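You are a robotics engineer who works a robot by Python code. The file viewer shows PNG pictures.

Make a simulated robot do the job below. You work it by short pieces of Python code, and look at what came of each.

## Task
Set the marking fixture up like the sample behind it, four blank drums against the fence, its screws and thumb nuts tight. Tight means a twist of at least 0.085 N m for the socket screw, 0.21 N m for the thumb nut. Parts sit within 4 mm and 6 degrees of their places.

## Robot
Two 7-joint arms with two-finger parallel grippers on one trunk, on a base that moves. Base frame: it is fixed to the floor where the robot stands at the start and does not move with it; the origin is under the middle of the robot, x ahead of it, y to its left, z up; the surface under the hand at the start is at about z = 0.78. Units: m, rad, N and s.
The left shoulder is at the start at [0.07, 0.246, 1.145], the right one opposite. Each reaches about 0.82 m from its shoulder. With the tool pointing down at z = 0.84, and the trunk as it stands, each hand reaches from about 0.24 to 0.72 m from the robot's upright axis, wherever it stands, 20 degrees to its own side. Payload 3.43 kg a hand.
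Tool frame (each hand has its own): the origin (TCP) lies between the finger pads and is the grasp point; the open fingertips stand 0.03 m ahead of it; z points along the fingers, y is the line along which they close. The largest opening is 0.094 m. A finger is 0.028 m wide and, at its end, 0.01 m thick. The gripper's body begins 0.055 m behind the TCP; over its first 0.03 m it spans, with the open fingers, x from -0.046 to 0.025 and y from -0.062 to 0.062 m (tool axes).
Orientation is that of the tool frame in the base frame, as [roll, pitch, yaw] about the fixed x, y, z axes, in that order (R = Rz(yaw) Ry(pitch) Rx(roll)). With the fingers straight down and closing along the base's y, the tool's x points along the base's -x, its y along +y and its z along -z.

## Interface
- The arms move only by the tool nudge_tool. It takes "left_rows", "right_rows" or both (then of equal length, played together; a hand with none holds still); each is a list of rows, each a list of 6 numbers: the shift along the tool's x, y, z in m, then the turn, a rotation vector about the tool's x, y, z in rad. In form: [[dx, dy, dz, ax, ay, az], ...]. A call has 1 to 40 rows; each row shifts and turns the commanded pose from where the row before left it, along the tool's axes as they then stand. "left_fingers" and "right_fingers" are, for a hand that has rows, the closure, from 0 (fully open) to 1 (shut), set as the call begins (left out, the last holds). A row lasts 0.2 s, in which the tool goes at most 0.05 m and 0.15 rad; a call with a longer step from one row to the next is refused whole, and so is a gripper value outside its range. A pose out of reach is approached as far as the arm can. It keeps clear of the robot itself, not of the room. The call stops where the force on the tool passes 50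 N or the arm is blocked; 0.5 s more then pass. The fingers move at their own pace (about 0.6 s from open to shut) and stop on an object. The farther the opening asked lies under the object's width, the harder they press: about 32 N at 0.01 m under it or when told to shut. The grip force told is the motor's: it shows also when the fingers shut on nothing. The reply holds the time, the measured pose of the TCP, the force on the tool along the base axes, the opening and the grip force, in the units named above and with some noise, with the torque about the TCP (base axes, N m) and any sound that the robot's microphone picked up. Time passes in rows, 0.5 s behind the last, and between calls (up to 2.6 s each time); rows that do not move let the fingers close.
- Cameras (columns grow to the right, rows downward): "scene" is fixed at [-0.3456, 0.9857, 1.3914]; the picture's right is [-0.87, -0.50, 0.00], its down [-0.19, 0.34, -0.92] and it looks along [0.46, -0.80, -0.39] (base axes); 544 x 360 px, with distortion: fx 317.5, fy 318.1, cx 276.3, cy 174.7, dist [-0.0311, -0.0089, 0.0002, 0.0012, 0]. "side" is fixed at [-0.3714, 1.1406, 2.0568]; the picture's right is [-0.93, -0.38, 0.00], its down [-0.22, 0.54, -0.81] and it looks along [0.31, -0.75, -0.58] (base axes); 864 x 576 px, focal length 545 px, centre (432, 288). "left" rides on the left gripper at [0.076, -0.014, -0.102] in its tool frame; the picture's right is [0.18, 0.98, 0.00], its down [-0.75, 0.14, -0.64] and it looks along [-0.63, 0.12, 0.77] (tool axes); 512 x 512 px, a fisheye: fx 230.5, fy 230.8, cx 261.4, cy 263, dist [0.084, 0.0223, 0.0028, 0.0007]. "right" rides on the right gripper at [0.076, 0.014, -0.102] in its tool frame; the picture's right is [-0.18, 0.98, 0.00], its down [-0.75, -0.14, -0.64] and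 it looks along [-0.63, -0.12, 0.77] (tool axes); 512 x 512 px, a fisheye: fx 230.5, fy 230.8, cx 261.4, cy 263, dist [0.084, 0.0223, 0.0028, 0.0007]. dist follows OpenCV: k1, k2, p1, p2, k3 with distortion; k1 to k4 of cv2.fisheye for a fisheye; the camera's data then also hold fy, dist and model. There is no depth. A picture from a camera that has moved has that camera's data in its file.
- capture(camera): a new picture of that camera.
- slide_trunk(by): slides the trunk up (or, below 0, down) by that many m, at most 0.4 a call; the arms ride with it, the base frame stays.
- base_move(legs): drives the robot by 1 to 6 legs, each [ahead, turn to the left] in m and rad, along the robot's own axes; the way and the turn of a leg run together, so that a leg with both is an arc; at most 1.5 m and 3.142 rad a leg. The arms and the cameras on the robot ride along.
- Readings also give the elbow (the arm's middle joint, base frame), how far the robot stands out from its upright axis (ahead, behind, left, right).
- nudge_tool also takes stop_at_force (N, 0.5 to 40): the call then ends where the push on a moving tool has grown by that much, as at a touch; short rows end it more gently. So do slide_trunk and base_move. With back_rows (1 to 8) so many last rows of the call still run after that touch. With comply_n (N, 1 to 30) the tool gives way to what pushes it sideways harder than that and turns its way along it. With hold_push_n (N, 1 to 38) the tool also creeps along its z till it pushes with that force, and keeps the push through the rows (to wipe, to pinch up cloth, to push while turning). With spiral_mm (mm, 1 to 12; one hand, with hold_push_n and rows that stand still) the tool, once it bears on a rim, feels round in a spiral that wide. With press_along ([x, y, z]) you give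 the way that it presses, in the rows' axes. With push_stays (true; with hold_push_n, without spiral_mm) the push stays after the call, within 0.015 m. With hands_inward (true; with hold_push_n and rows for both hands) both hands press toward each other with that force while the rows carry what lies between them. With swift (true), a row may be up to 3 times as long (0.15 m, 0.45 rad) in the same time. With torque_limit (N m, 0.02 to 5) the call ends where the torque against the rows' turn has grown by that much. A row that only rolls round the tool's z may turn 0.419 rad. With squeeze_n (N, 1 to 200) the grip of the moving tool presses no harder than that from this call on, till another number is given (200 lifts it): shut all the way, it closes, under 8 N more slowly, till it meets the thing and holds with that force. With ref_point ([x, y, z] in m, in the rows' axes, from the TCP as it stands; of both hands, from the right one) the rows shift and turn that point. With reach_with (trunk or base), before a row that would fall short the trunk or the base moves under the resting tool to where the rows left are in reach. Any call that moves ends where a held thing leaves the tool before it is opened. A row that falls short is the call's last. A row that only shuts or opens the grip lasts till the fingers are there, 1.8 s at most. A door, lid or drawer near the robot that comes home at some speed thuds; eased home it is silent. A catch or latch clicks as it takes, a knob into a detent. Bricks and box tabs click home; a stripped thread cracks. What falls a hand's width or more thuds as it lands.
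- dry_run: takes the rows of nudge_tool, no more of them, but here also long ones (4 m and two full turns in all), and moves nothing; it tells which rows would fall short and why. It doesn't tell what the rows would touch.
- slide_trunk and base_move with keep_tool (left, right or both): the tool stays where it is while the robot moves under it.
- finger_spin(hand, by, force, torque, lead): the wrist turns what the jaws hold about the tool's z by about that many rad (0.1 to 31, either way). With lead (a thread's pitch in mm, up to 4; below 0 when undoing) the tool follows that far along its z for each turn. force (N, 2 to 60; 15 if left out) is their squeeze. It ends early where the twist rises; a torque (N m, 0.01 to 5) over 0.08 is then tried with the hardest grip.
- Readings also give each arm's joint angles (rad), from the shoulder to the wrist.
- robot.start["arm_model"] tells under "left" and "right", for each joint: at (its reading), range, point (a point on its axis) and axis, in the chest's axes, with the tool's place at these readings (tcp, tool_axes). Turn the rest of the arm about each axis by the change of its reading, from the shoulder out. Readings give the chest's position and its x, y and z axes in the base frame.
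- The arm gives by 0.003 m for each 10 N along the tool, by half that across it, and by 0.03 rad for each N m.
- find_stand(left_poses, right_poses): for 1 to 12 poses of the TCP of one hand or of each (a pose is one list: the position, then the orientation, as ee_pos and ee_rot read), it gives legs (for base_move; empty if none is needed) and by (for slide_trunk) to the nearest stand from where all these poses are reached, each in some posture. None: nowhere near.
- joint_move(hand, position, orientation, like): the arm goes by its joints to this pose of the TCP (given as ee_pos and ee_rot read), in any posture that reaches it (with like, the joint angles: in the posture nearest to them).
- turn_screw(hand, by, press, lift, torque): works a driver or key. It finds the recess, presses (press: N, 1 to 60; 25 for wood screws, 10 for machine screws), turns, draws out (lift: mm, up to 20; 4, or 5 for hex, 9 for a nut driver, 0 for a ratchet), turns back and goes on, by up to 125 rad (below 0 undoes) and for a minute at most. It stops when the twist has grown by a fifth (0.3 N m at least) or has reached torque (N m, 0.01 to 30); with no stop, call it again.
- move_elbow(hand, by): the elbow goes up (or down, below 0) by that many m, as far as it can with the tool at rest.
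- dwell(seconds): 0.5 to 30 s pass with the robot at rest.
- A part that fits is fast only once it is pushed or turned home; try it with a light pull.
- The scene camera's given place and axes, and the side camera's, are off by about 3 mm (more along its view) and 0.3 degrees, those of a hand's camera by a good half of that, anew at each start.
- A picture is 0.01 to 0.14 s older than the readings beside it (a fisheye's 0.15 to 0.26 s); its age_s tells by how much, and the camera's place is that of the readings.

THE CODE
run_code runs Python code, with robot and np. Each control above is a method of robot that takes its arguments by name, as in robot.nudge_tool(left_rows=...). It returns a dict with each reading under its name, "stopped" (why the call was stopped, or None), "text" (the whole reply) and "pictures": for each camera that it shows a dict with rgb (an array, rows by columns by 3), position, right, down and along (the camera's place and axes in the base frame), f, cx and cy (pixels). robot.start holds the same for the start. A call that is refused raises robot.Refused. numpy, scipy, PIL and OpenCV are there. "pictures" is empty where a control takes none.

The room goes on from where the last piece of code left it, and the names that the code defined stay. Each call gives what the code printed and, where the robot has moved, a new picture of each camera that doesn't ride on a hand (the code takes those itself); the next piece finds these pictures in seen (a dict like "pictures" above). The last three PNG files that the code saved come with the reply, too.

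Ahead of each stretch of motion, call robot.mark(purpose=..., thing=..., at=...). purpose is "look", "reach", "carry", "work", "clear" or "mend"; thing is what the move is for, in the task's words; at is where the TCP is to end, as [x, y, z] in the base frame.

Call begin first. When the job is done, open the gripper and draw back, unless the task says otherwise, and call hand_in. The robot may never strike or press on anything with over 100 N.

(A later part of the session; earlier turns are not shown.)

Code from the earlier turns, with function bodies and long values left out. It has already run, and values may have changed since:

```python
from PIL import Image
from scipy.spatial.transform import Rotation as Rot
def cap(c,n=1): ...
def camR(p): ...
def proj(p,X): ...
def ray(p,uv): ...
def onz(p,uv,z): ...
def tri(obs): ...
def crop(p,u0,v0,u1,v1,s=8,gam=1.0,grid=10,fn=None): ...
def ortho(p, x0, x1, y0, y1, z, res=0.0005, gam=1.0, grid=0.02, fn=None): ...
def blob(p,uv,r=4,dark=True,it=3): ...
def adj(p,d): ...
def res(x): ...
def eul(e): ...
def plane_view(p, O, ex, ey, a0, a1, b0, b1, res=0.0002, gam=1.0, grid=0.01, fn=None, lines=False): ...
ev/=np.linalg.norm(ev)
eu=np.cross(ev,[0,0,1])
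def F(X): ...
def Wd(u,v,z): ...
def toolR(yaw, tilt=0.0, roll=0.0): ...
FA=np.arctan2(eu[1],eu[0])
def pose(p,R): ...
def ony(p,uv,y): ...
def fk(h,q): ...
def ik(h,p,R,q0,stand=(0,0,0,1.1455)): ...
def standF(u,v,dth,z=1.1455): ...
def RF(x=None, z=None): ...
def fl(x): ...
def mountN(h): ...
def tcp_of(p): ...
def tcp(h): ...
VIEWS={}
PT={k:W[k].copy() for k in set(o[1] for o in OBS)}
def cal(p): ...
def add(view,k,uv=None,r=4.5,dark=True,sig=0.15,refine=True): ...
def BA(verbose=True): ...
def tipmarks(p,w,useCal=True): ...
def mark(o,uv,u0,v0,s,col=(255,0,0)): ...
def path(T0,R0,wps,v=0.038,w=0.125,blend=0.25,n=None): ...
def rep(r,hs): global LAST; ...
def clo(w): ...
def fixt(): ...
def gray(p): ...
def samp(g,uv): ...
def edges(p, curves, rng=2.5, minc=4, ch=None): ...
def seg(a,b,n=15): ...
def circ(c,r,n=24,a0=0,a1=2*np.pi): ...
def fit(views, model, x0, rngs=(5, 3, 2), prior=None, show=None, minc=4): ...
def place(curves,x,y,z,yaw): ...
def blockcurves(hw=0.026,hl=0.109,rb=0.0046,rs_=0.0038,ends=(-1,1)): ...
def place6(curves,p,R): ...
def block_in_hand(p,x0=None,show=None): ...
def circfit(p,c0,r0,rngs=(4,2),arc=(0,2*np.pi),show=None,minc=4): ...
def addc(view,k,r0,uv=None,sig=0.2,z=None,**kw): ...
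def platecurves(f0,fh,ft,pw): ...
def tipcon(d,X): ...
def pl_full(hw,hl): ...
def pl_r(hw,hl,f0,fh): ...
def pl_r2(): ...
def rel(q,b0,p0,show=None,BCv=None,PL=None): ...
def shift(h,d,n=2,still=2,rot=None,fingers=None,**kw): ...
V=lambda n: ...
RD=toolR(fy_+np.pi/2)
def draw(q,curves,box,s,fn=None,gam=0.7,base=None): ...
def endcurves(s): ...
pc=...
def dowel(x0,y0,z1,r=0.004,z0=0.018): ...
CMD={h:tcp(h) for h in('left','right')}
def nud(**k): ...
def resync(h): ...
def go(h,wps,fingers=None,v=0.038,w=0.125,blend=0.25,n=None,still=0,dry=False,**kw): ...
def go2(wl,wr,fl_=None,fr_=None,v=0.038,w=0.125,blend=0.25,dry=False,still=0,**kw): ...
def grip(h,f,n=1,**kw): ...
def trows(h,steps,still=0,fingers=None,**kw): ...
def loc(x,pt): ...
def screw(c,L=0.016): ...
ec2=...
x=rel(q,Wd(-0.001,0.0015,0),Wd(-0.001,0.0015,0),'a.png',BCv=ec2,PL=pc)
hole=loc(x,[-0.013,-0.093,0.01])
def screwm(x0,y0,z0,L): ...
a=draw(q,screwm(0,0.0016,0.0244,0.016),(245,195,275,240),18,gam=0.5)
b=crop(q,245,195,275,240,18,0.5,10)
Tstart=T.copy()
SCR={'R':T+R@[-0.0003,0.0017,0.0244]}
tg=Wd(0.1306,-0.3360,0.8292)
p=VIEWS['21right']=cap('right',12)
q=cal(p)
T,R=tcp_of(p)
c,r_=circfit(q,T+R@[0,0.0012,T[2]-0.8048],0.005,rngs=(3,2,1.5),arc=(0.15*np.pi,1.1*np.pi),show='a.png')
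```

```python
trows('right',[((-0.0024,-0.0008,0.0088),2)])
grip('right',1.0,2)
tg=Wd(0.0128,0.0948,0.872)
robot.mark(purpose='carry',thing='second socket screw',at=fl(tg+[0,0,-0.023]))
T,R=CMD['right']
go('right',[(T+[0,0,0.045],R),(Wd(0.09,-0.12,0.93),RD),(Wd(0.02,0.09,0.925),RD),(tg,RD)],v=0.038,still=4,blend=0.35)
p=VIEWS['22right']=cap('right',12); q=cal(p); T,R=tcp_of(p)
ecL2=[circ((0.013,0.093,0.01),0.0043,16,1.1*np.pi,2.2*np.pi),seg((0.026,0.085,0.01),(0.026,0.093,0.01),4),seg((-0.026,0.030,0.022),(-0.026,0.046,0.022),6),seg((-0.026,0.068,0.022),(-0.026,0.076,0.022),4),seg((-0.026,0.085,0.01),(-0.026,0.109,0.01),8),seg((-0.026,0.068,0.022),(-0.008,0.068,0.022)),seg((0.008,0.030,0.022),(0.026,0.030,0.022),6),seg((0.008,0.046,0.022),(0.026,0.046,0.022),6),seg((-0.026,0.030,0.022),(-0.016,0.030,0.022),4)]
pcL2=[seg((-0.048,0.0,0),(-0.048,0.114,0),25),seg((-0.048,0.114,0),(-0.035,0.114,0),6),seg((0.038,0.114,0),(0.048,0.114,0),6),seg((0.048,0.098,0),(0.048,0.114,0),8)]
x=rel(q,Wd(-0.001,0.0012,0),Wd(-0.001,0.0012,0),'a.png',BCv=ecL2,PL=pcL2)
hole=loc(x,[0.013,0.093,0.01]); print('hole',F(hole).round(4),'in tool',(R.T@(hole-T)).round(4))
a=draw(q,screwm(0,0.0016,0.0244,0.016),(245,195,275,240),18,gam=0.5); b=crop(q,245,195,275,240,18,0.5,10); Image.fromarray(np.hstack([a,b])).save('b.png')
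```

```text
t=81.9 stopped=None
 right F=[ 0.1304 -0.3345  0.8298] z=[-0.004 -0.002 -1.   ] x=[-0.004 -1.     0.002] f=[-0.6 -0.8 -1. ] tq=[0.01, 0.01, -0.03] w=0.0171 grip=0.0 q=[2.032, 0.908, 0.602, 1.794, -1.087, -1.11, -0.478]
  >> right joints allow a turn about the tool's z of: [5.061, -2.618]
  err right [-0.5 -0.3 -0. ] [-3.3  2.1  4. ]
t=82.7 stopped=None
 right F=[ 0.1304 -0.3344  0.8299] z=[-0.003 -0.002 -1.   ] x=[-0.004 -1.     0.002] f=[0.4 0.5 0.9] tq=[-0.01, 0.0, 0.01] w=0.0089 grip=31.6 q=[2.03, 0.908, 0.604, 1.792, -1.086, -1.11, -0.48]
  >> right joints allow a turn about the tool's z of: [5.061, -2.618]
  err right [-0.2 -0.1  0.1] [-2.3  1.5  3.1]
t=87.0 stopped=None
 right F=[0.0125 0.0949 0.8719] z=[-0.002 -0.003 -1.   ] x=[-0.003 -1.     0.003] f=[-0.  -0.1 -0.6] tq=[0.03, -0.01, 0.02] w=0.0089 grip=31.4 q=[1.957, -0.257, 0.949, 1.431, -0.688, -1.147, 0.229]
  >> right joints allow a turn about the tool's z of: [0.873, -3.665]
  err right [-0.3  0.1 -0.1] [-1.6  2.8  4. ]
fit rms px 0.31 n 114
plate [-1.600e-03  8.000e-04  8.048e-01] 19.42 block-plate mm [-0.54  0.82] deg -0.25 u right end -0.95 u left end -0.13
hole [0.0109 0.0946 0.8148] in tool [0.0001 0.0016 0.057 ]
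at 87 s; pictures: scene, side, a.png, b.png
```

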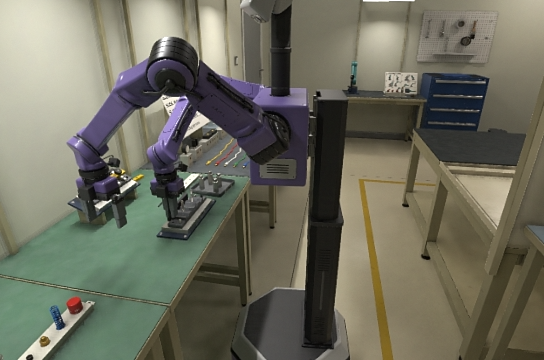

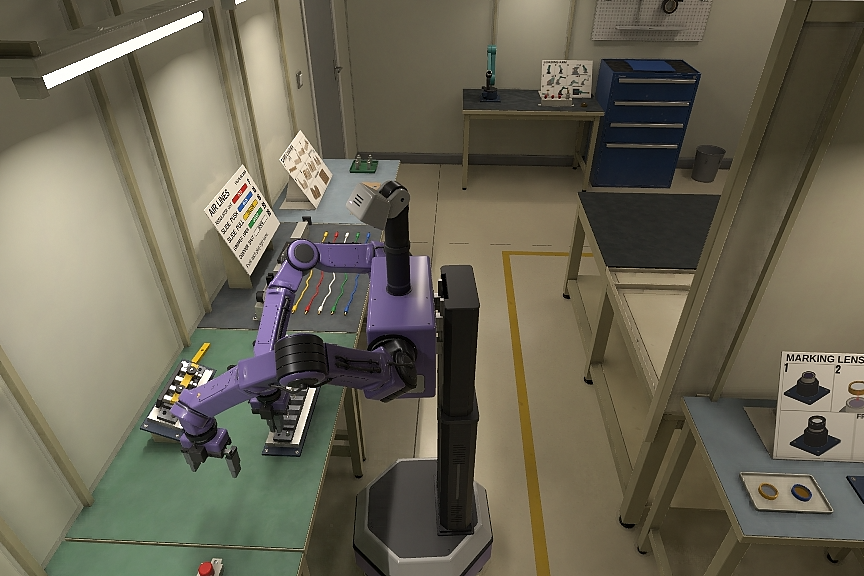

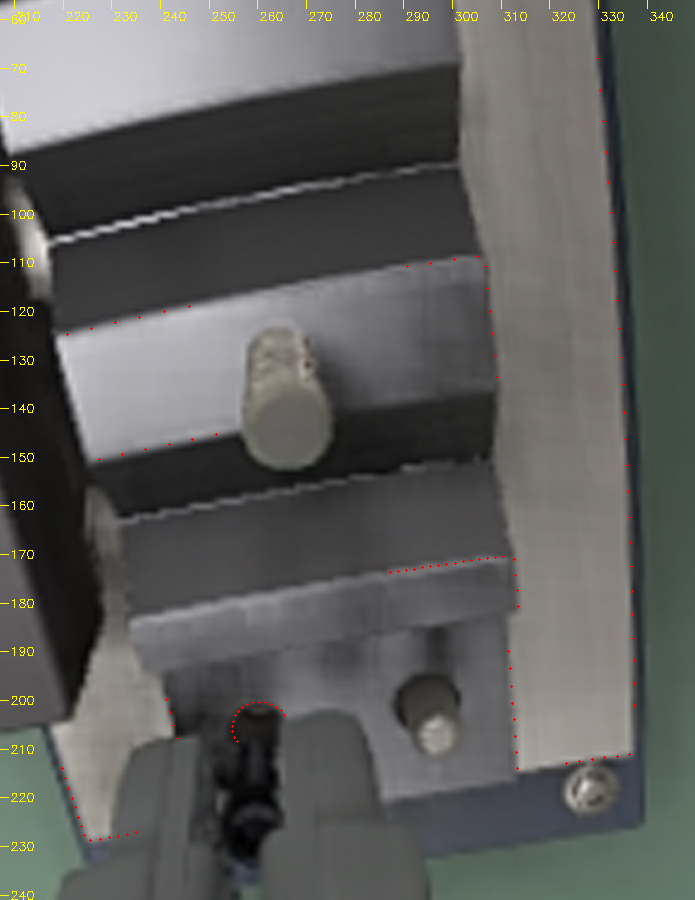

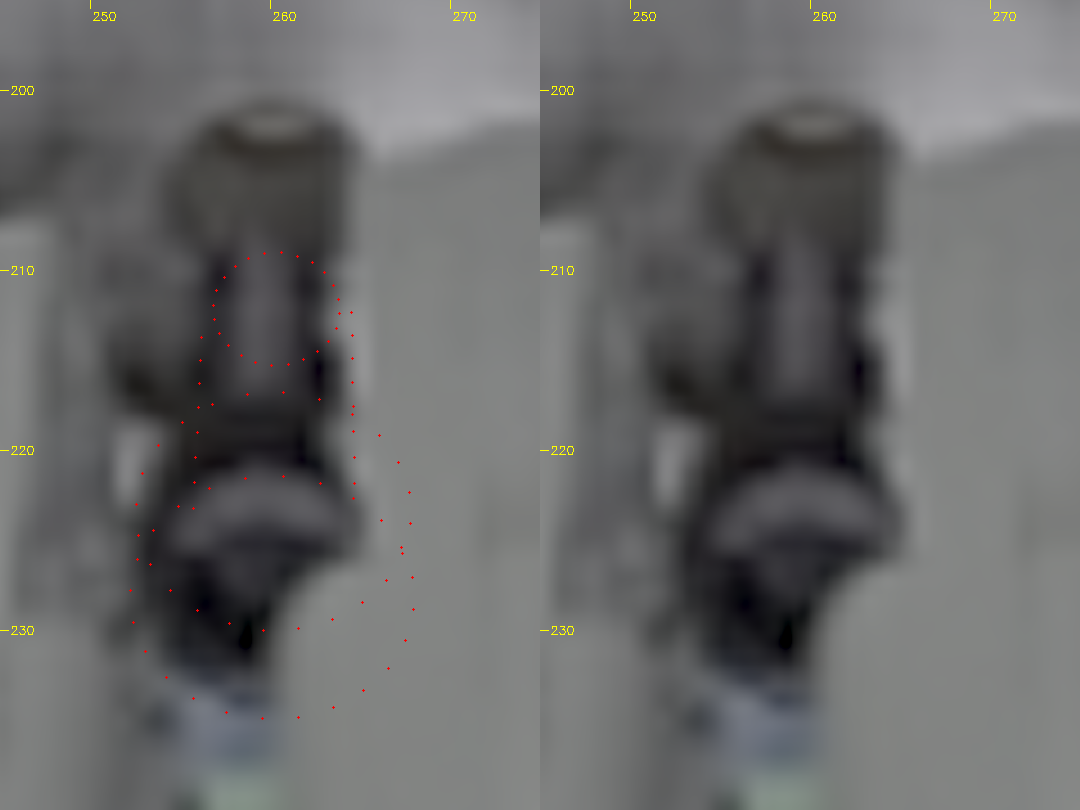

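```python
Tstart=T.copy()
trows('right',[((-0.0005,0.0001,0.007),2),((0,0,0.012),3),((0,0,0.008),5)],stop_at_force=4,still=1)
T,R=tcp('right'); print('travel',Tstart[2]-T[2]); SCR['L']=T+R@[0.0006,0.0015,0.0248]
print({k:F(v).round(4) for k,v in SCR.items()})
p=cap('right',8); crop(p,200,170,320,270,8,0.6,10,'a.png')
q=V('15right'); q6=V('6right')
for k in('Kl','Kb','Ks'): print(k,F(PT[k]).round(4))
a=plane_view(q6,Wd(0.16,-0.1,0.7835),-ev,-eu,-0.07,0.06,-0.045,0.02,0.00012,0.8,lines=True,fn='b.png')
```

```text
t=89.5 stopped=stopped in row 10 (right hand): the force on the tool changed by as much as was asked; the commanded pose now lies on the row's line, as far along as the tool got
 right F=[0.0119 0.0964 0.8493] z=[-0.003 -0.002 -1.   ] x=[-0.004 -1.     0.002] f=[ 0.2 -0.1  0.2] tq=[-0.01, 0.03, -0.01] w=0.0088 grip=32.0 q=[1.899, -0.272, 0.923, 1.403, -0.731, -1.119, 0.229]
  >> right joints allow a turn about the tool's z of: [0.698, -3.491]
  >> stopped in row 10 (right hand): the force on the tool changed by as much as was asked; the commanded pose now lies on the row's line, as far along as the tool got
  err right [-0.7  1.1  4.4] [-2.3  1.1  4.2]
travel 0.022524197290665904
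{'R': array([-0.015 , -0.0898,  0.8237]), 'L': array([0.0104, 0.0957, 0.8245])}
Kl [ 0.1548 -0.0499  0.7821]
Kb [ 0.1608 -0.1407  0.7815]
Ks [ 0.1928 -0.1397  0.7813]
at 90 s; pictures: scene, side, a.png, b.png
```

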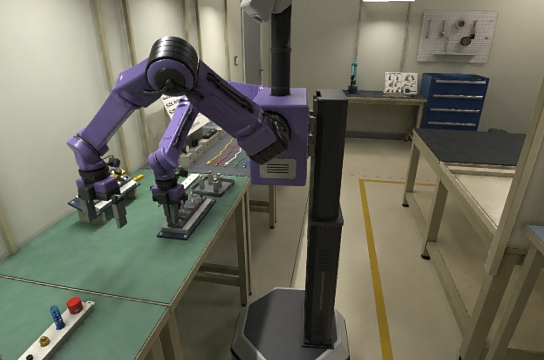

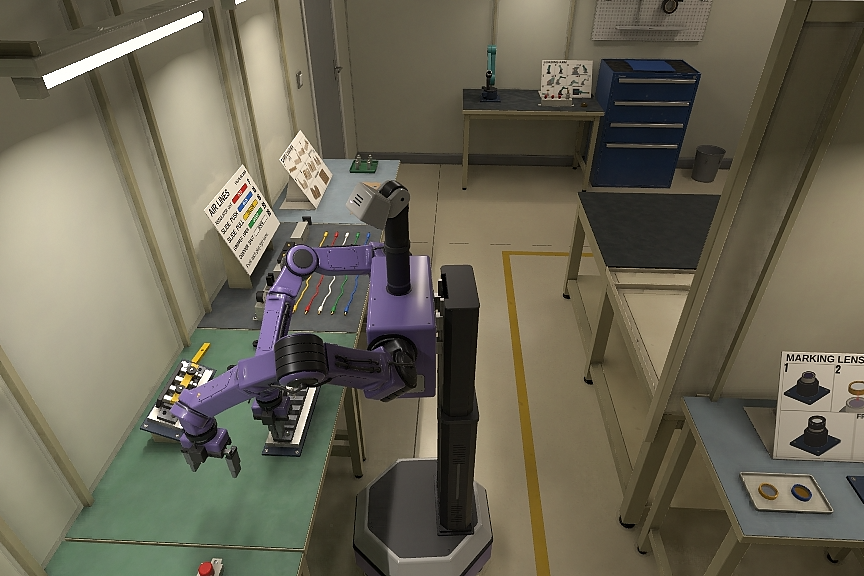

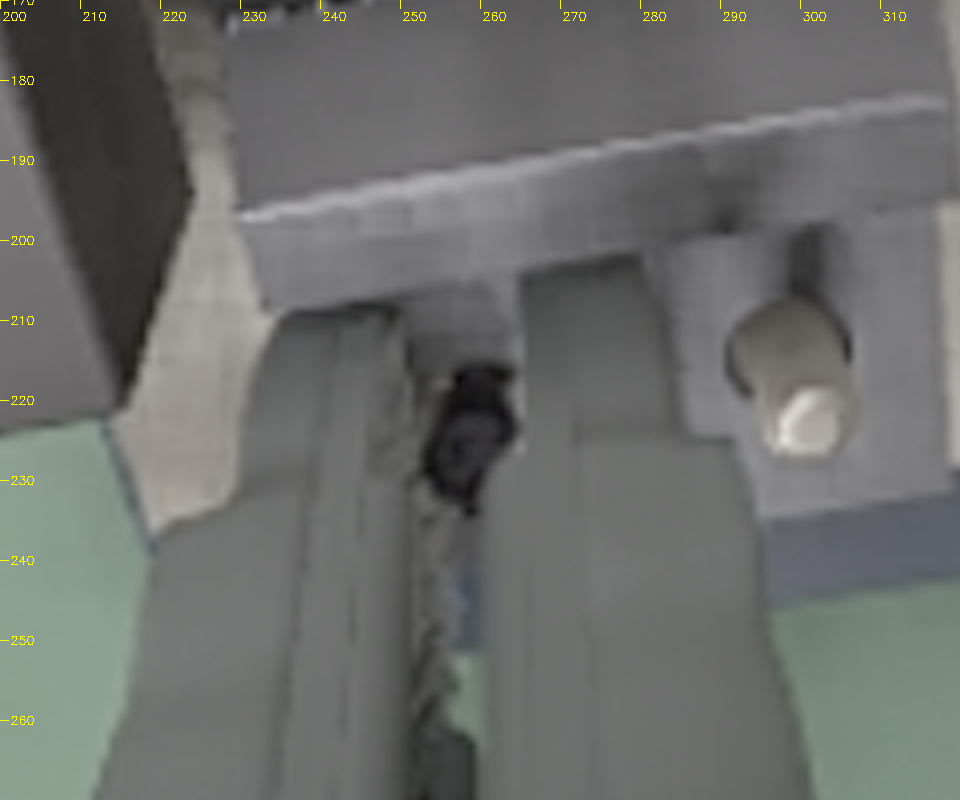

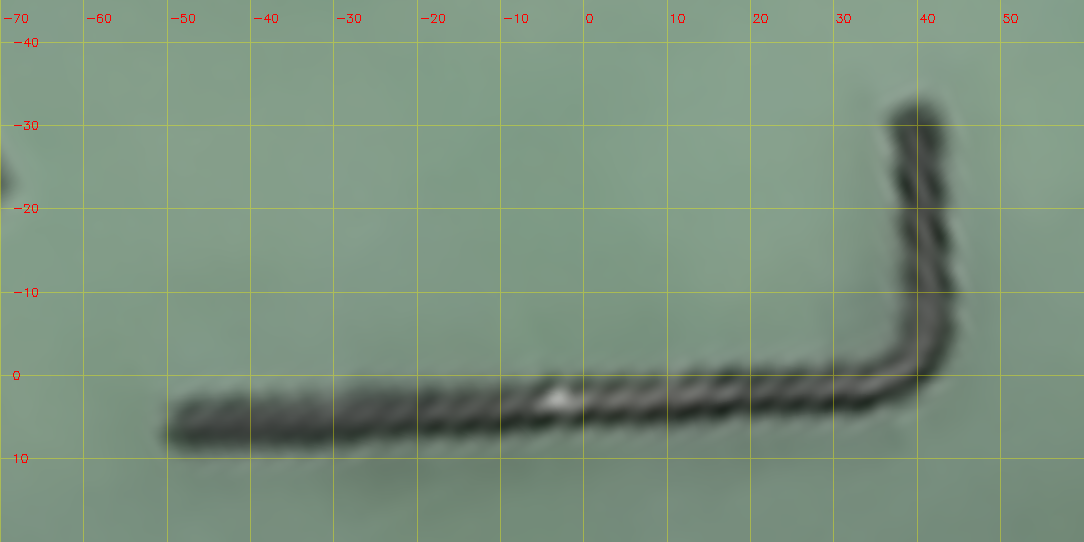

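```python
def go2(wl,wr,fl_=None,fr_=None,v=0.038,w=0.125,blend=0.25,dry=False,still=0,dl=0,dr=0,sync=True,**kw):
    A=CMD['left'];B=CMD['right']; Z=lambda n:[[0.]*6]*n
    a=path(*A,wl,v,w,blend); b=path(*B,wr,v,w,blend); n=max(len(a)+dl,len(b)+dr)
    if sync: a=path(*A,wl,v,w,blend,n-dl); b=path(*B,wr,v,w,blend,n-dr)
    a=Z(dl)+a; b=Z(dr)+b
    k={'left_rows':a+Z(n-len(a)+still),'right_rows':b+Z(n-len(b)+still)}
    if dry: print(n,robot.dry_run(**k)['text']); return
    if fl_ is not None: k['left_fingers']=float(fl_)
    if fr_ is not None: k['right_fingers']=float(fr_)
    return nud(**k,**kw)
Ktip=Wd(0.1541,-0.0498,0.782); Kcor=Wd(0.1592,-0.1418,0.782); kd=(Kcor-Ktip)/np.linalg.norm(Kcor-Ktip)
RK=toolR(np.arctan2(-kd[1],-kd[0])); kg=Ktip+0.022*kd
RB=RF((-1,0,0),(0,1,-1)); RA=RF((0,-1,1),(0,-1,-1))
HO=Wd(0.07,-0.03,0.945)   # key point between the left pads at the hand-over
TA=HO-0.027*RA[:,2]; TB=HO+0.076*RA[:,0]
T,R=CMD['right']
robot.mark(purpose='clear',thing='second socket screw',at=fl(T+[0,0,0.06]))
grip('right',clo(0.017),1)
wr=[(T+[0,0,0.06],R),(Wd(0.03,-0.1,1.0),toolR(FA+0.9)),(TB-0.19*RB[:,2]-0.03*ev-[0,0,0.04],RB)]
wl=[(Wd(0.135,0.1,0.96),RK),(np.array([kg[0],kg[1],0.90]),RK),(np.array([kg[0],kg[1],0.83]),RK)]
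print(F(wr[-1][0]))
go2(wl,wr,dl=6,sync=False,dry=True)
```

```text
t=90.0 stopped=None
 right F=[0.0129 0.0952 0.8493] z=[ 0.005  0.003 -1.   ] x=[-0.004 -1.    -0.003] f=[ 0.3 -0.3 -0.2] tq=[0.02, 0.01, 0.01] w=0.0166 grip=0.1 q=[1.906, -0.272, 0.92, 1.414, -0.74, -1.108, 0.234]
  >> right joints allow a turn about the tool's z of: [0.698, -3.491]
  err right [ 1.  -1.2 -0.1] [ 5.9 -3.5  3.8]
[ 0.07      -0.2480904  1.0930904]
21 every row is in reach
at 90 s; pictures: scene, side
```

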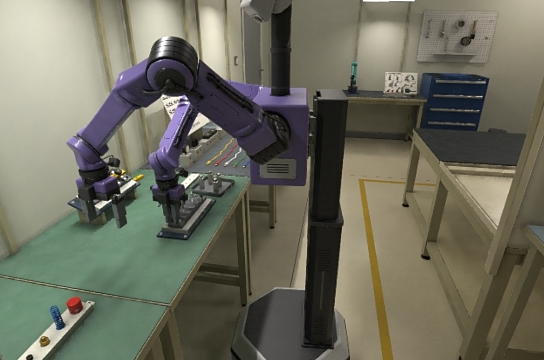

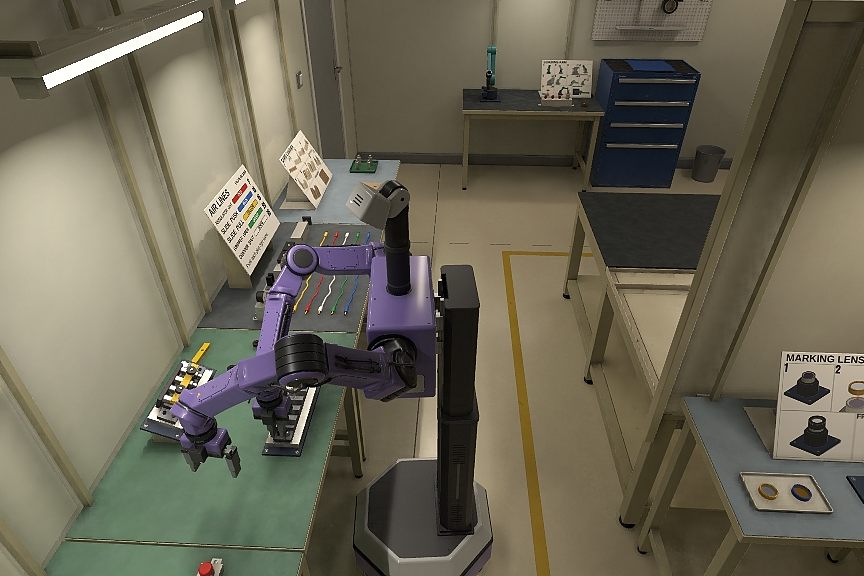

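```python
wr[-1]=(Wd(0.07,-0.22,1.05),RB)
robot.mark(purpose='reach',thing='hex key',at=fl([kg[0],kg[1],0.81]))
go2(wl,wr,dl=6,sync=False,fl_=clo(0.026),still=4)
p=VIEWS['23left']=cap('left',12); q=cal(p); T,R=tcp_of(p)
VIEWS['23right']=cap('right',8)
crop(p,180,40,360,270,4.5,0.8,10,'a.png'); crop(VIEWS['23right'],0,0,512,330,2.2,0.8,20,'b.png')
plane_view(q,np.array([T[0],T[1],0.7825]),R[:,1],-R[:,0],-0.045,0.025,-0.085,0.035,0.00012,0.8,lines=True,grid=0.005,fn='c.png')
```

```text
t=95.1 stopped=None
 left F=[ 0.1573 -0.0723  0.8295] z=[-0.003  0.002 -1.   ] x=[ 0.058 -0.998 -0.002] f=[-0.7  0.5 -0.4] tq=[-0.03, 0.0, 0.0] w=0.0258 grip=0.1 q=[1.899, -0.351, 0.492, 1.072, -0.192, -1.037, 2.604]
 right F=[ 0.0712 -0.2204  1.05  ] z=[-0.002  0.707 -0.708] x=[-1.    -0.008 -0.006] f=[-0.2 -0.  -0.2] tq=[0.0, 0.0, 0.0] w=0.0166 grip=0.1 q=[2.67, 1.203, 0.463, 2.108, -0.323, -1.051, 0.738]
  >> left joints allow a turn about the tool's z of: [6.109, -0.349]
  >> right joints allow a turn about the tool's z of: [3.316, -4.014]
  err left [ 1.9 -0.6 -0.5] [-2.4 -2.3 -2.6]
  err right [ 1.2 -0.4 -0. ] [ 0.6  1.6 -9.5]
at 95 s; pictures: scene, side, a.png, b.png, c.png
```

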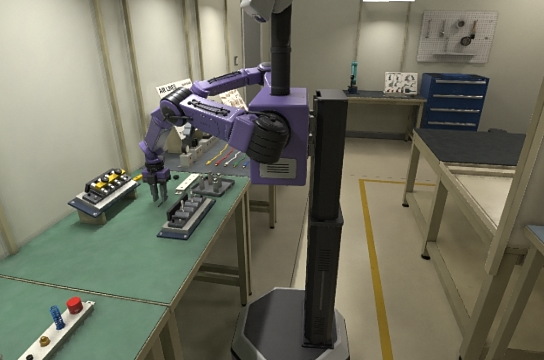

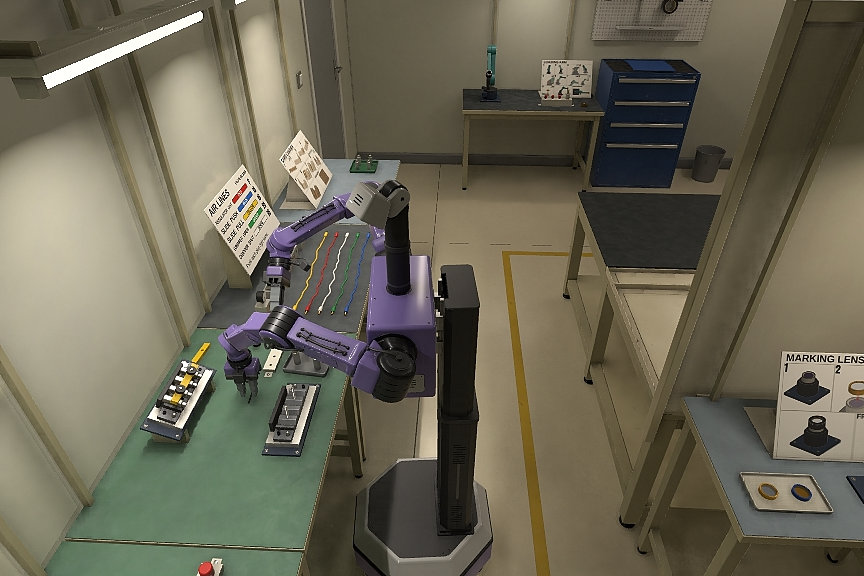

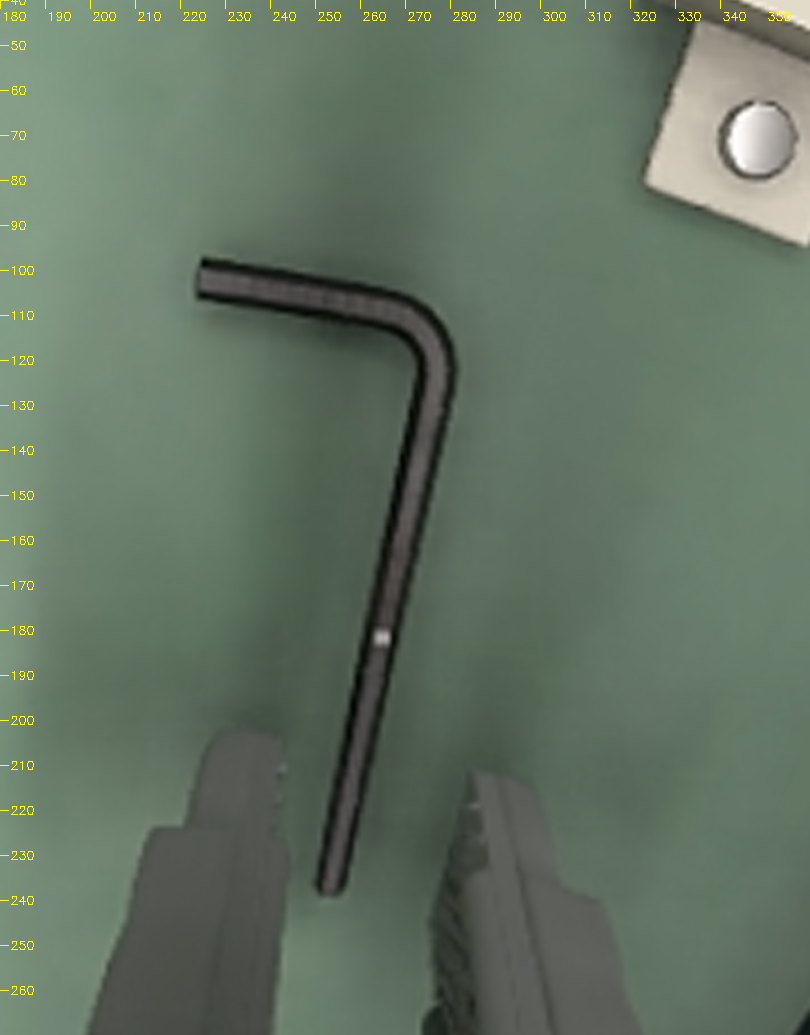

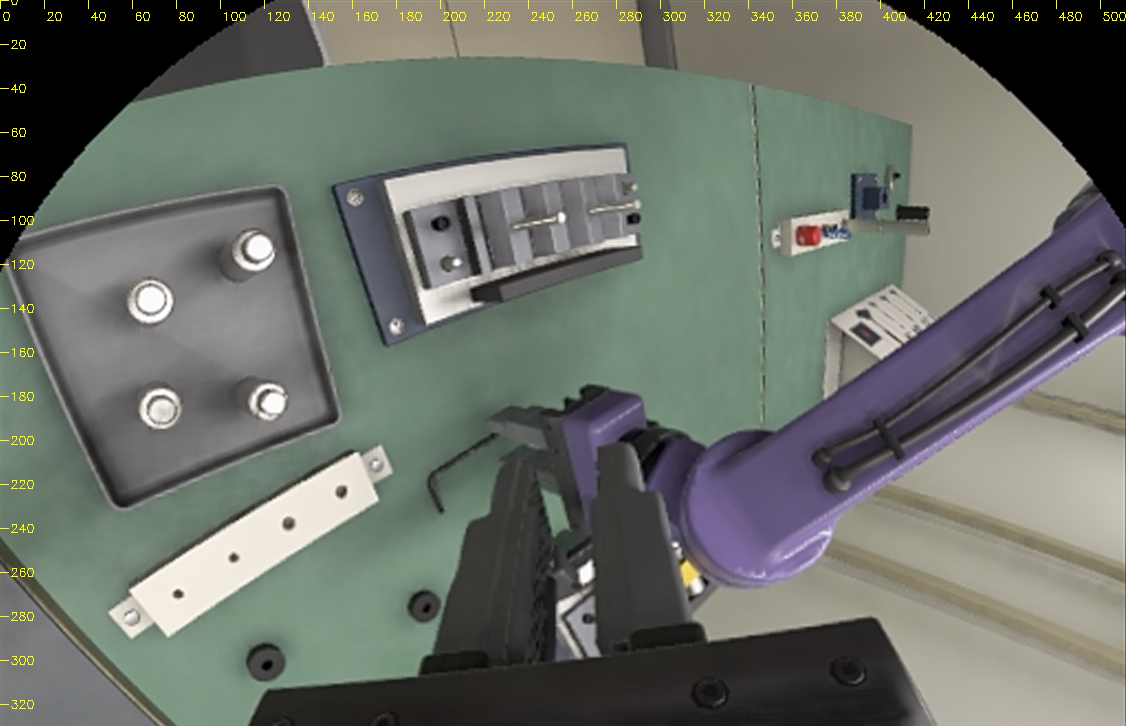

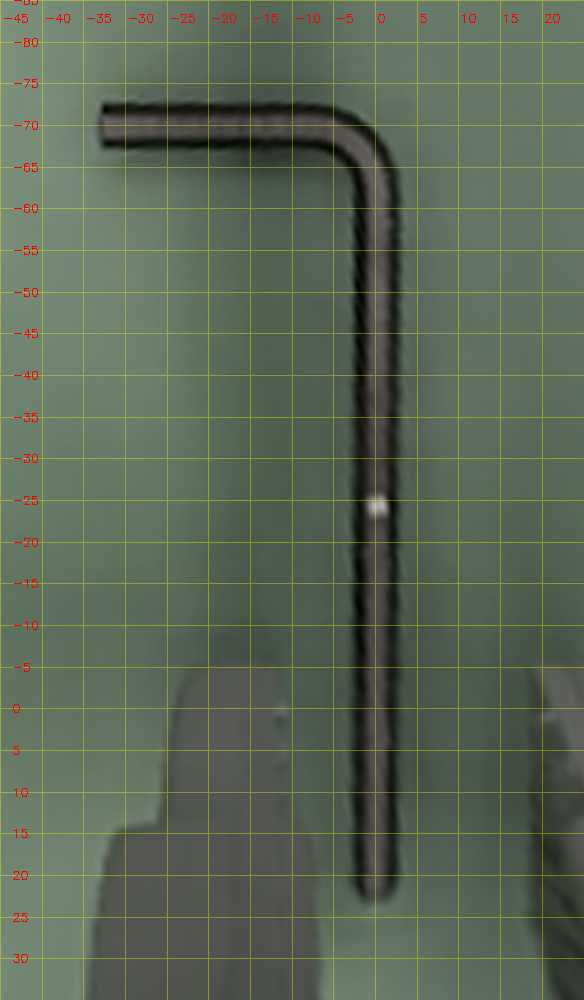

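```python
KEY0=(T+R@[0,0.0001,0.047],R.copy())
trows('left',[((0,-0.0014,0.016),3),((0,0,0.009),6)],stop_at_force=3,still=1,fingers=clo(0.018))
T,R=tcp('left'); print('tips z',T[2]-0.03); ZT=T[2]
```

```text
t=97.1 stopped=stopped in row 7 (left hand): the force on the tool changed by as much as was asked; the commanded pose now lies on the row's line, as far along as the tool got
 left F=[ 0.1557 -0.0732  0.8108] z=[-0.004  0.    -1.   ] x=[ 0.06  -0.998 -0.001] f=[-0.3  0.2  1.2] tq=[-0.06, 0.0, -0.02] w=0.0176 grip=0.1 q=[1.847, -0.365, 0.466, 1.035, -0.197, -1.016, 2.594]
  >> left joints allow a turn about the tool's z of: [6.109, -0.175]
  >> stopped in row 7 (left hand): the force on the tool changed by as much as was asked; the commanded pose now lies on the row's line, as far along as the tool got
  err left [-1.7 -1.3  6. ] [-3.  -0.2 -4.1]
tips z 0.7807994765683697
at 97 s; pictures: scene, side
```

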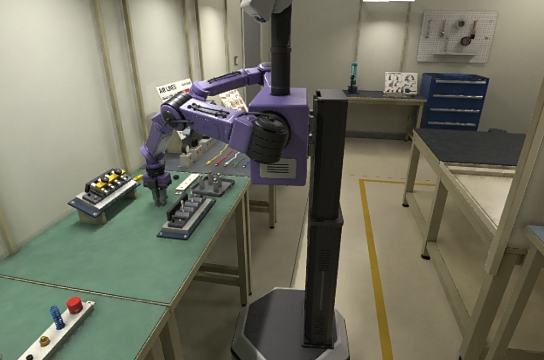

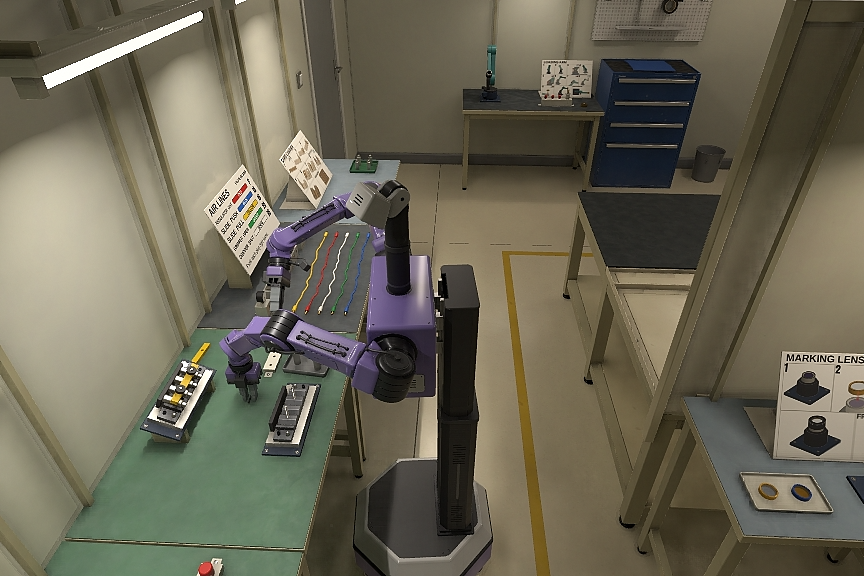

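```python
KPOSE=(T.copy(),R.copy())
trows('left',[((0,0,-0.0004),1)],still=1,fingers=1.0)
T,R=CMD['left']
robot.mark(purpose='carry',thing='hex key',at=fl(TA))
wl=[(T+[0,0,0.07],R),(TA,RA)]
wr=[(TB-0.06*RB[:,2],RB)]
go2(wl,wr,dr=4,fr_=clo(0.03),dry=True)
go2(wl,wr,dr=4,fr_=clo(0.03),still=4,v=0.034)
pl=VIEWS['24left']=cap('left',12); pr=VIEWS['24right']=cap('right',12)
crop(pl,120,0,420,300,3.5,0.8,20,'a.png'); crop(pr,160,130,360,300,5,0.8,10,'b.png')
```

```text
t=97.9 stopped=None
 left F=[ 0.1559 -0.0734  0.8109] z=[-0.003 -0.    -1.   ] x=[ 0.06  -0.998 -0.   ] f=[ 0.2 -0.2  0. ] tq=[0.0, -0.04, 0.06] w=0.0044 grip=31.8 q=[1.847, -0.365, 0.466, 1.035, -0.197, -1.016, 2.594]
  >> left joints allow a turn about the tool's z of: [6.109, -0.349]
  err left [ 0.2 -0.2 -0.3] [-2.1  0.4 -3.6]
11 every row is in reach
t=101.0 stopped=None
 left F=[ 0.0701 -0.0082  0.9647] z=[-0.002 -0.707 -0.707] x=[-0.001 -0.707  0.707] f=[-0.5 -0.7 -0.6] tq=[0.0, -0.02, 0.0] w=0.0044 grip=32.2 q=[2.079, 0.614, 0.833, 1.904, -0.229, -0.642, 2.042]
 right F=[ 0.069  -0.1266  1.0414] z=[-0.003  0.707 -0.707] x=[-1.    -0.008 -0.004] f=[-0.4  0.   0.6] tq=[0.0, -0.01, 0.01] w=0.0299 grip=0.1 q=[2.468, 0.895, 0.642, 2.112, -0.274, -0.731, 0.698]
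  >> left joints allow a turn about the tool's z of: [5.934, -1.745]
  >> right joints allow a turn about the tool's z of: [3.316, -4.189]
  err left [0.1 2.8 0.6] [-2.2  0.5  0.9]
  err right [-1.  -0.4  0.3] [ 0.5  3.2 -8.7]
at 101 s; pictures: scene, side, a.png, b.png
```

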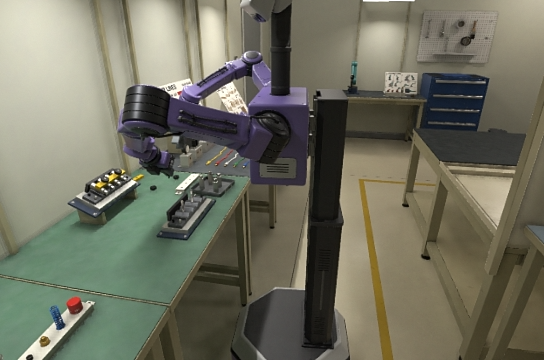

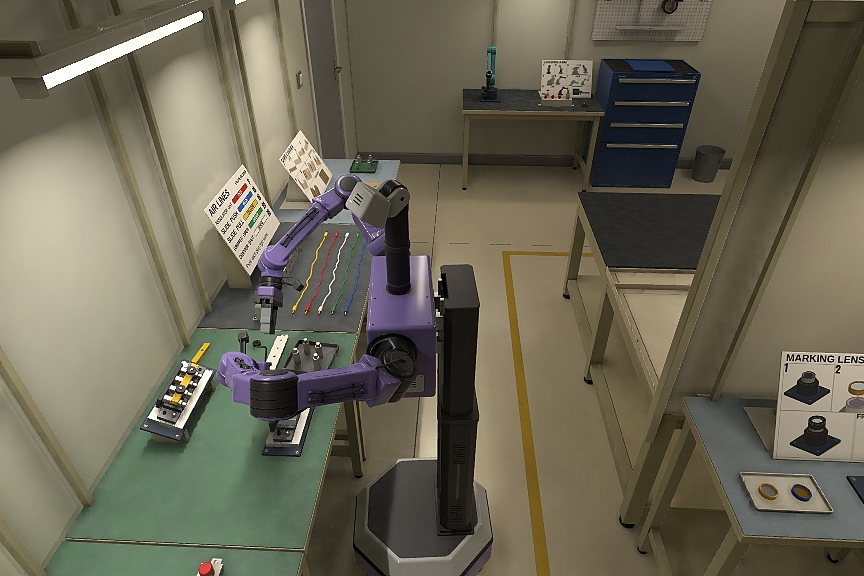

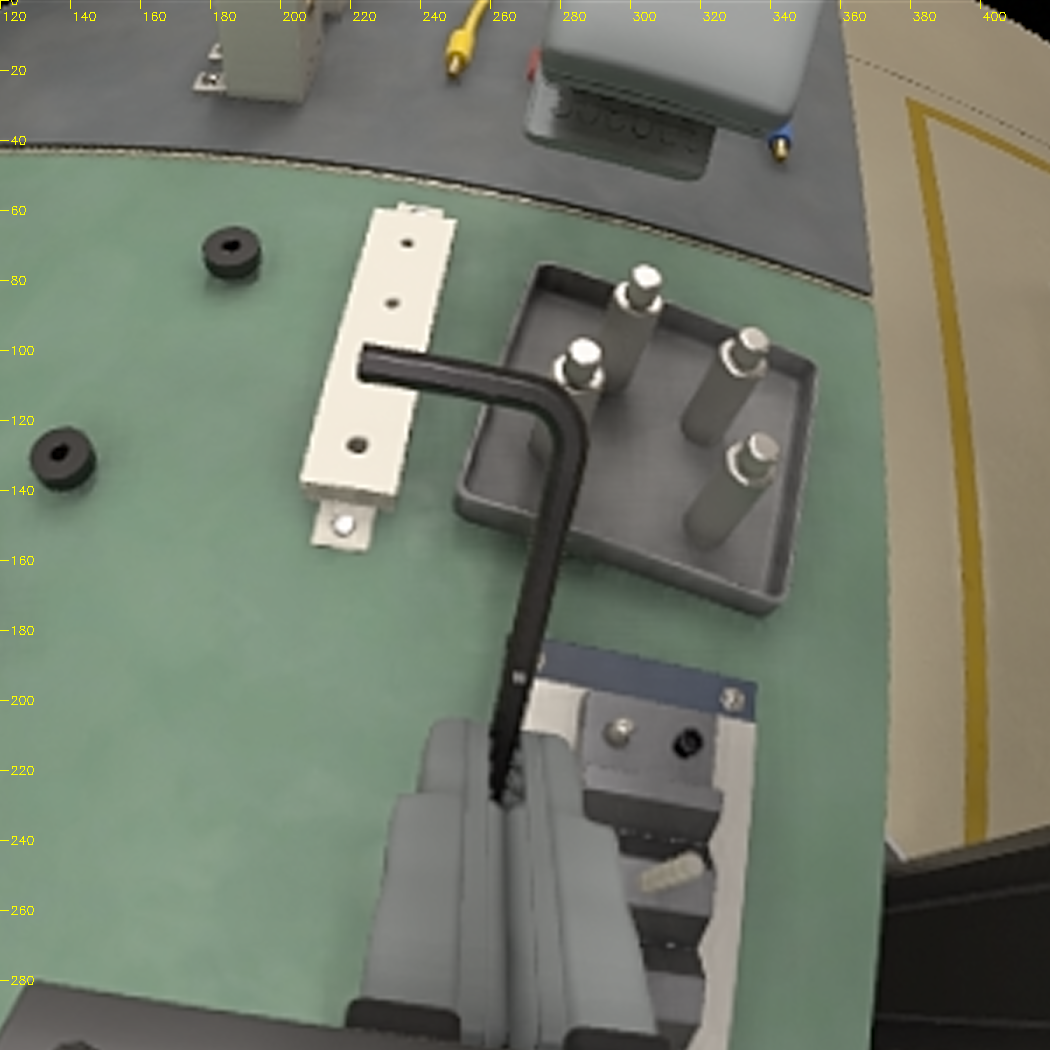

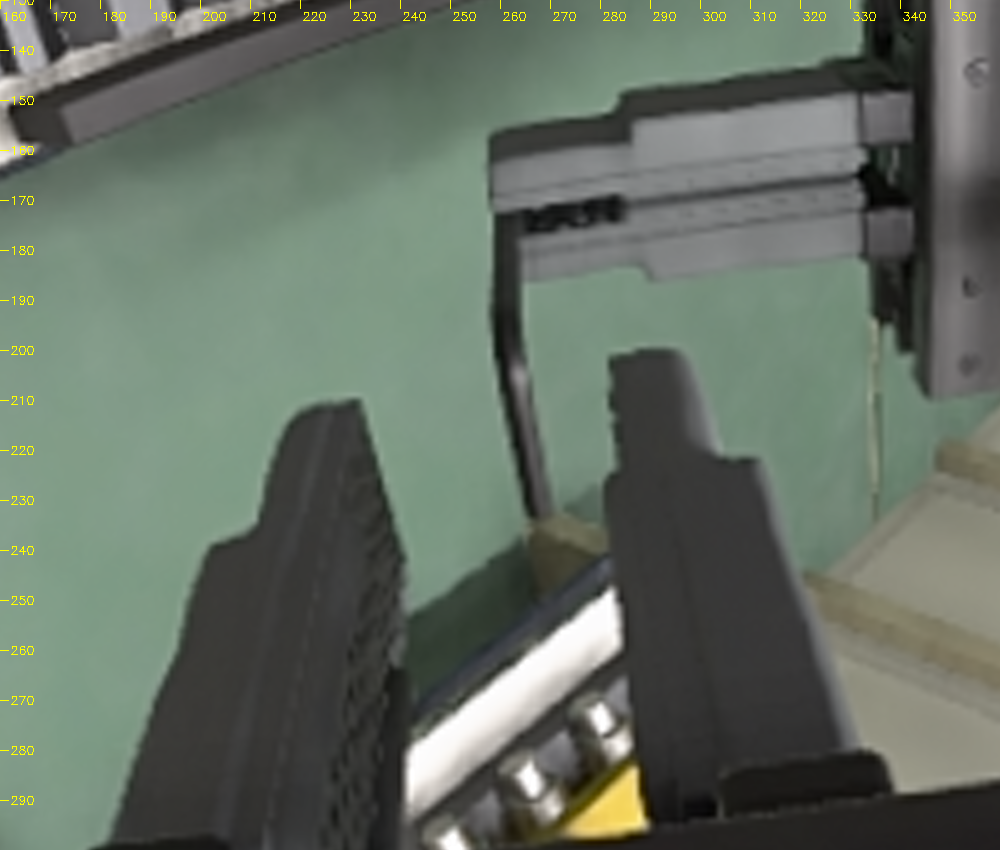

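```python
ql,qr=cal(pl),cal(pr); TL,RL=tcp_of(pl); TR,RR=tcp_of(pr)
Xs,e=tri([(ql,(223,103.8)),(qr,(268,233.3))]); print('short end in L',(RL.T@(Xs-TL)).round(4),'in R',(RR.T@(Xs-TR)).round(4),e)
# key model: origin at the corner of the centre lines, long arm along +z, short arm along -x
def silh(q,a,b,r,n=12):
    a=np.array(a);b=np.array(b); d=(b-a)/np.linalg.norm(b-a); out=[]
    X,Tn=seg(a,b,n); w=np.cross(d,X-q['position']); w/=np.linalg.norm(w,axis=1)[:,None]
    return [(X+r*w,Tn),(X-r*w,Tn)]
def keyfit(q,P0,R0,rngs=(4,2),zl=(0.01,0.052),r=0.00285,prior=None,show=None,short=True):
    def m(x):
        P=P0+R0@x[:3]; R=R0@Rot.from_rotvec(x[3:6]).as_matrix(); f=lambda *a:P+R@np.array(a)
        c=silh(q,f(0,0,zl[0]),f(0,0,zl[1]),r)
        if short: c+=silh(q,f(-0.01,0,0),f(-0.033,0,0),r)+[seg(f(-0.033,0,-0.002),f(-0.033,0,0.002),4)]
        return c
    x=fit([q],m,np.zeros(6),rngs=rngs,prior=prior,show=show); return P0+R0@x[:3],R0@Rot.from_rotvec(x[3:6]).as_matrix()
RkL=np.array([[0,1,0],[0,0,-1],[-1,0,0.]]).T
Pk,Rk=keyfit(ql,TL+RL@[0.0692,0.0015,0.0275],RL@RkL,prior=[.003,.0005,.003,.004,.03,.02],show='a.png')
print('key in L',(RL.T@(Pk-TL)).round(4),(RL.T@Rk).round(3)); print('key in R',(RR.T@(Pk-TR)).round(4),(RR.T@Rk).round(3))
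f=lambda *a:Pk+Rk@np.array(a)
draw(qr,silh(qr,f(0,0,0.006),f(0,0,0.055),0.0025)+silh(qr,f(-0.006,0,0),f(-0.033,0,0),0.0025),(240,150,300,245),10,'b.png')
```

```text
short end in L [ 0.07   -0.0308  0.0271] in R [-0.032   0.0021  0.0679] [array([-0.35, -0.29]), array([-0.06, -0.26])]
fit rms px 0.23 n 58
key in L [0.0698 0.0019 0.0277] [[-0.005 -0.    -1.   ]
 [ 1.    -0.002 -0.005]
 [-0.002 -1.     0.   ]]
key in R [0.0007 0.0019 0.0682] [[ 1.    -0.013 -0.009]
 [ 0.013  1.    -0.   ]
 [ 0.009  0.     1.   ]]
at 101 s; pictures: a.png, b.png
```

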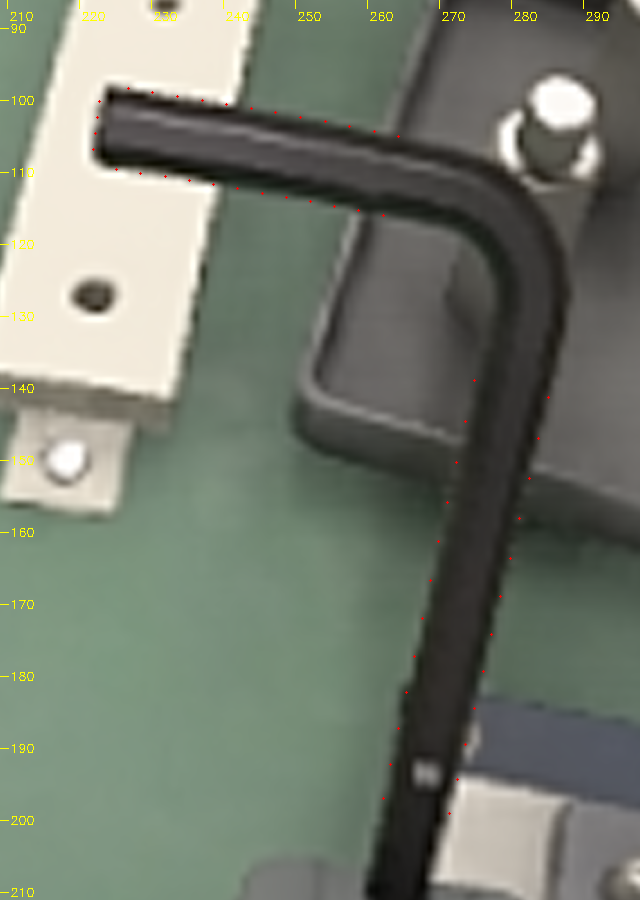

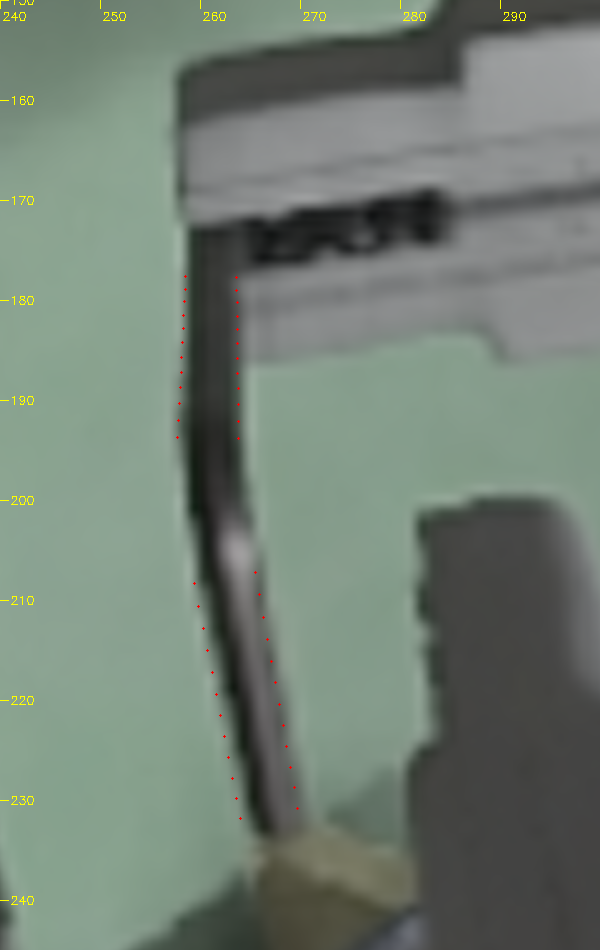

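```python
robot.mark(purpose='reach',thing='hex key',at=fl(Pk-0.006*Rk[:,2]))
def go_rel(h,Tm,Rm,Tt,Rt,via=None,**kw):
    # move by the measured difference between (Tm,Rm) and (Tt,Rt)
    Tc,Rc=CMD[h]; f=lambda T_,R_:(Tc+(T_-Tm),R_@Rm.T@Rc)
    return go(h,[f(*w) for w in (via or [])]+[f(Tt,Rt)],**kw)
go_rel('right',TR,RR,Pk-Rk@np.array([0,0.0016,0.006]),Rk,v=0.022,still=4)
pl=VIEWS['25left']=cap('left',12); pr=VIEWS['25right']=cap('right',12)
ql,qr=cal(pl),cal(pr); TL,RL=tcp_of(pl); TR,RR=tcp_of(pr)
Pk=TL+RL@[0.0698,0.0019,0.0277]; Rk=RL@np.array([[-0.005,0,-1],[1,-0.002,-0.005],[-0.002,-1,0]])
print('key in R',(RR.T@(Pk-TR)).round(4),(RR.T@Rk).round(3))
plane_view(ql,Pk+Rk@[0,0.015+0.010,0],Rk[:,0],Rk[:,2],-0.04,0.03,-0.02,0.06,0.0001,0.7,lines=True,grid=0.005,fn='a.png')
crop(pl,180,0,360,240,4.5,0.7,20,'b.png'); crop(pr,200,130,340,280,6,0.7,10,'c.png')
```

```text
t=103.1 stopped=None
 right F=[ 0.0692 -0.0819  0.9965] z=[ 0.01   0.706 -0.708] x=[-1.     0.011 -0.003] f=[ 0.1  0.6 -0.2] tq=[-0.01, -0.01, 0.02] w=0.0299 grip=0.1 q=[2.314, 0.74, 0.686, 2.094, -0.318, -0.508, 0.644]
  >> right joints allow a turn about the tool's z of: [3.491, -4.363]
  err right [ 0.5  0.3 -1. ] [ 1.3 -1.2 -5.5]
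key in R [0.001  0.0019 0.0048] [[ 1.     0.001  0.004]
 [-0.001  1.     0.001]
 [-0.004 -0.001  1.   ]]
at 103 s; pictures: scene, side, a.png, b.png, c.png
```

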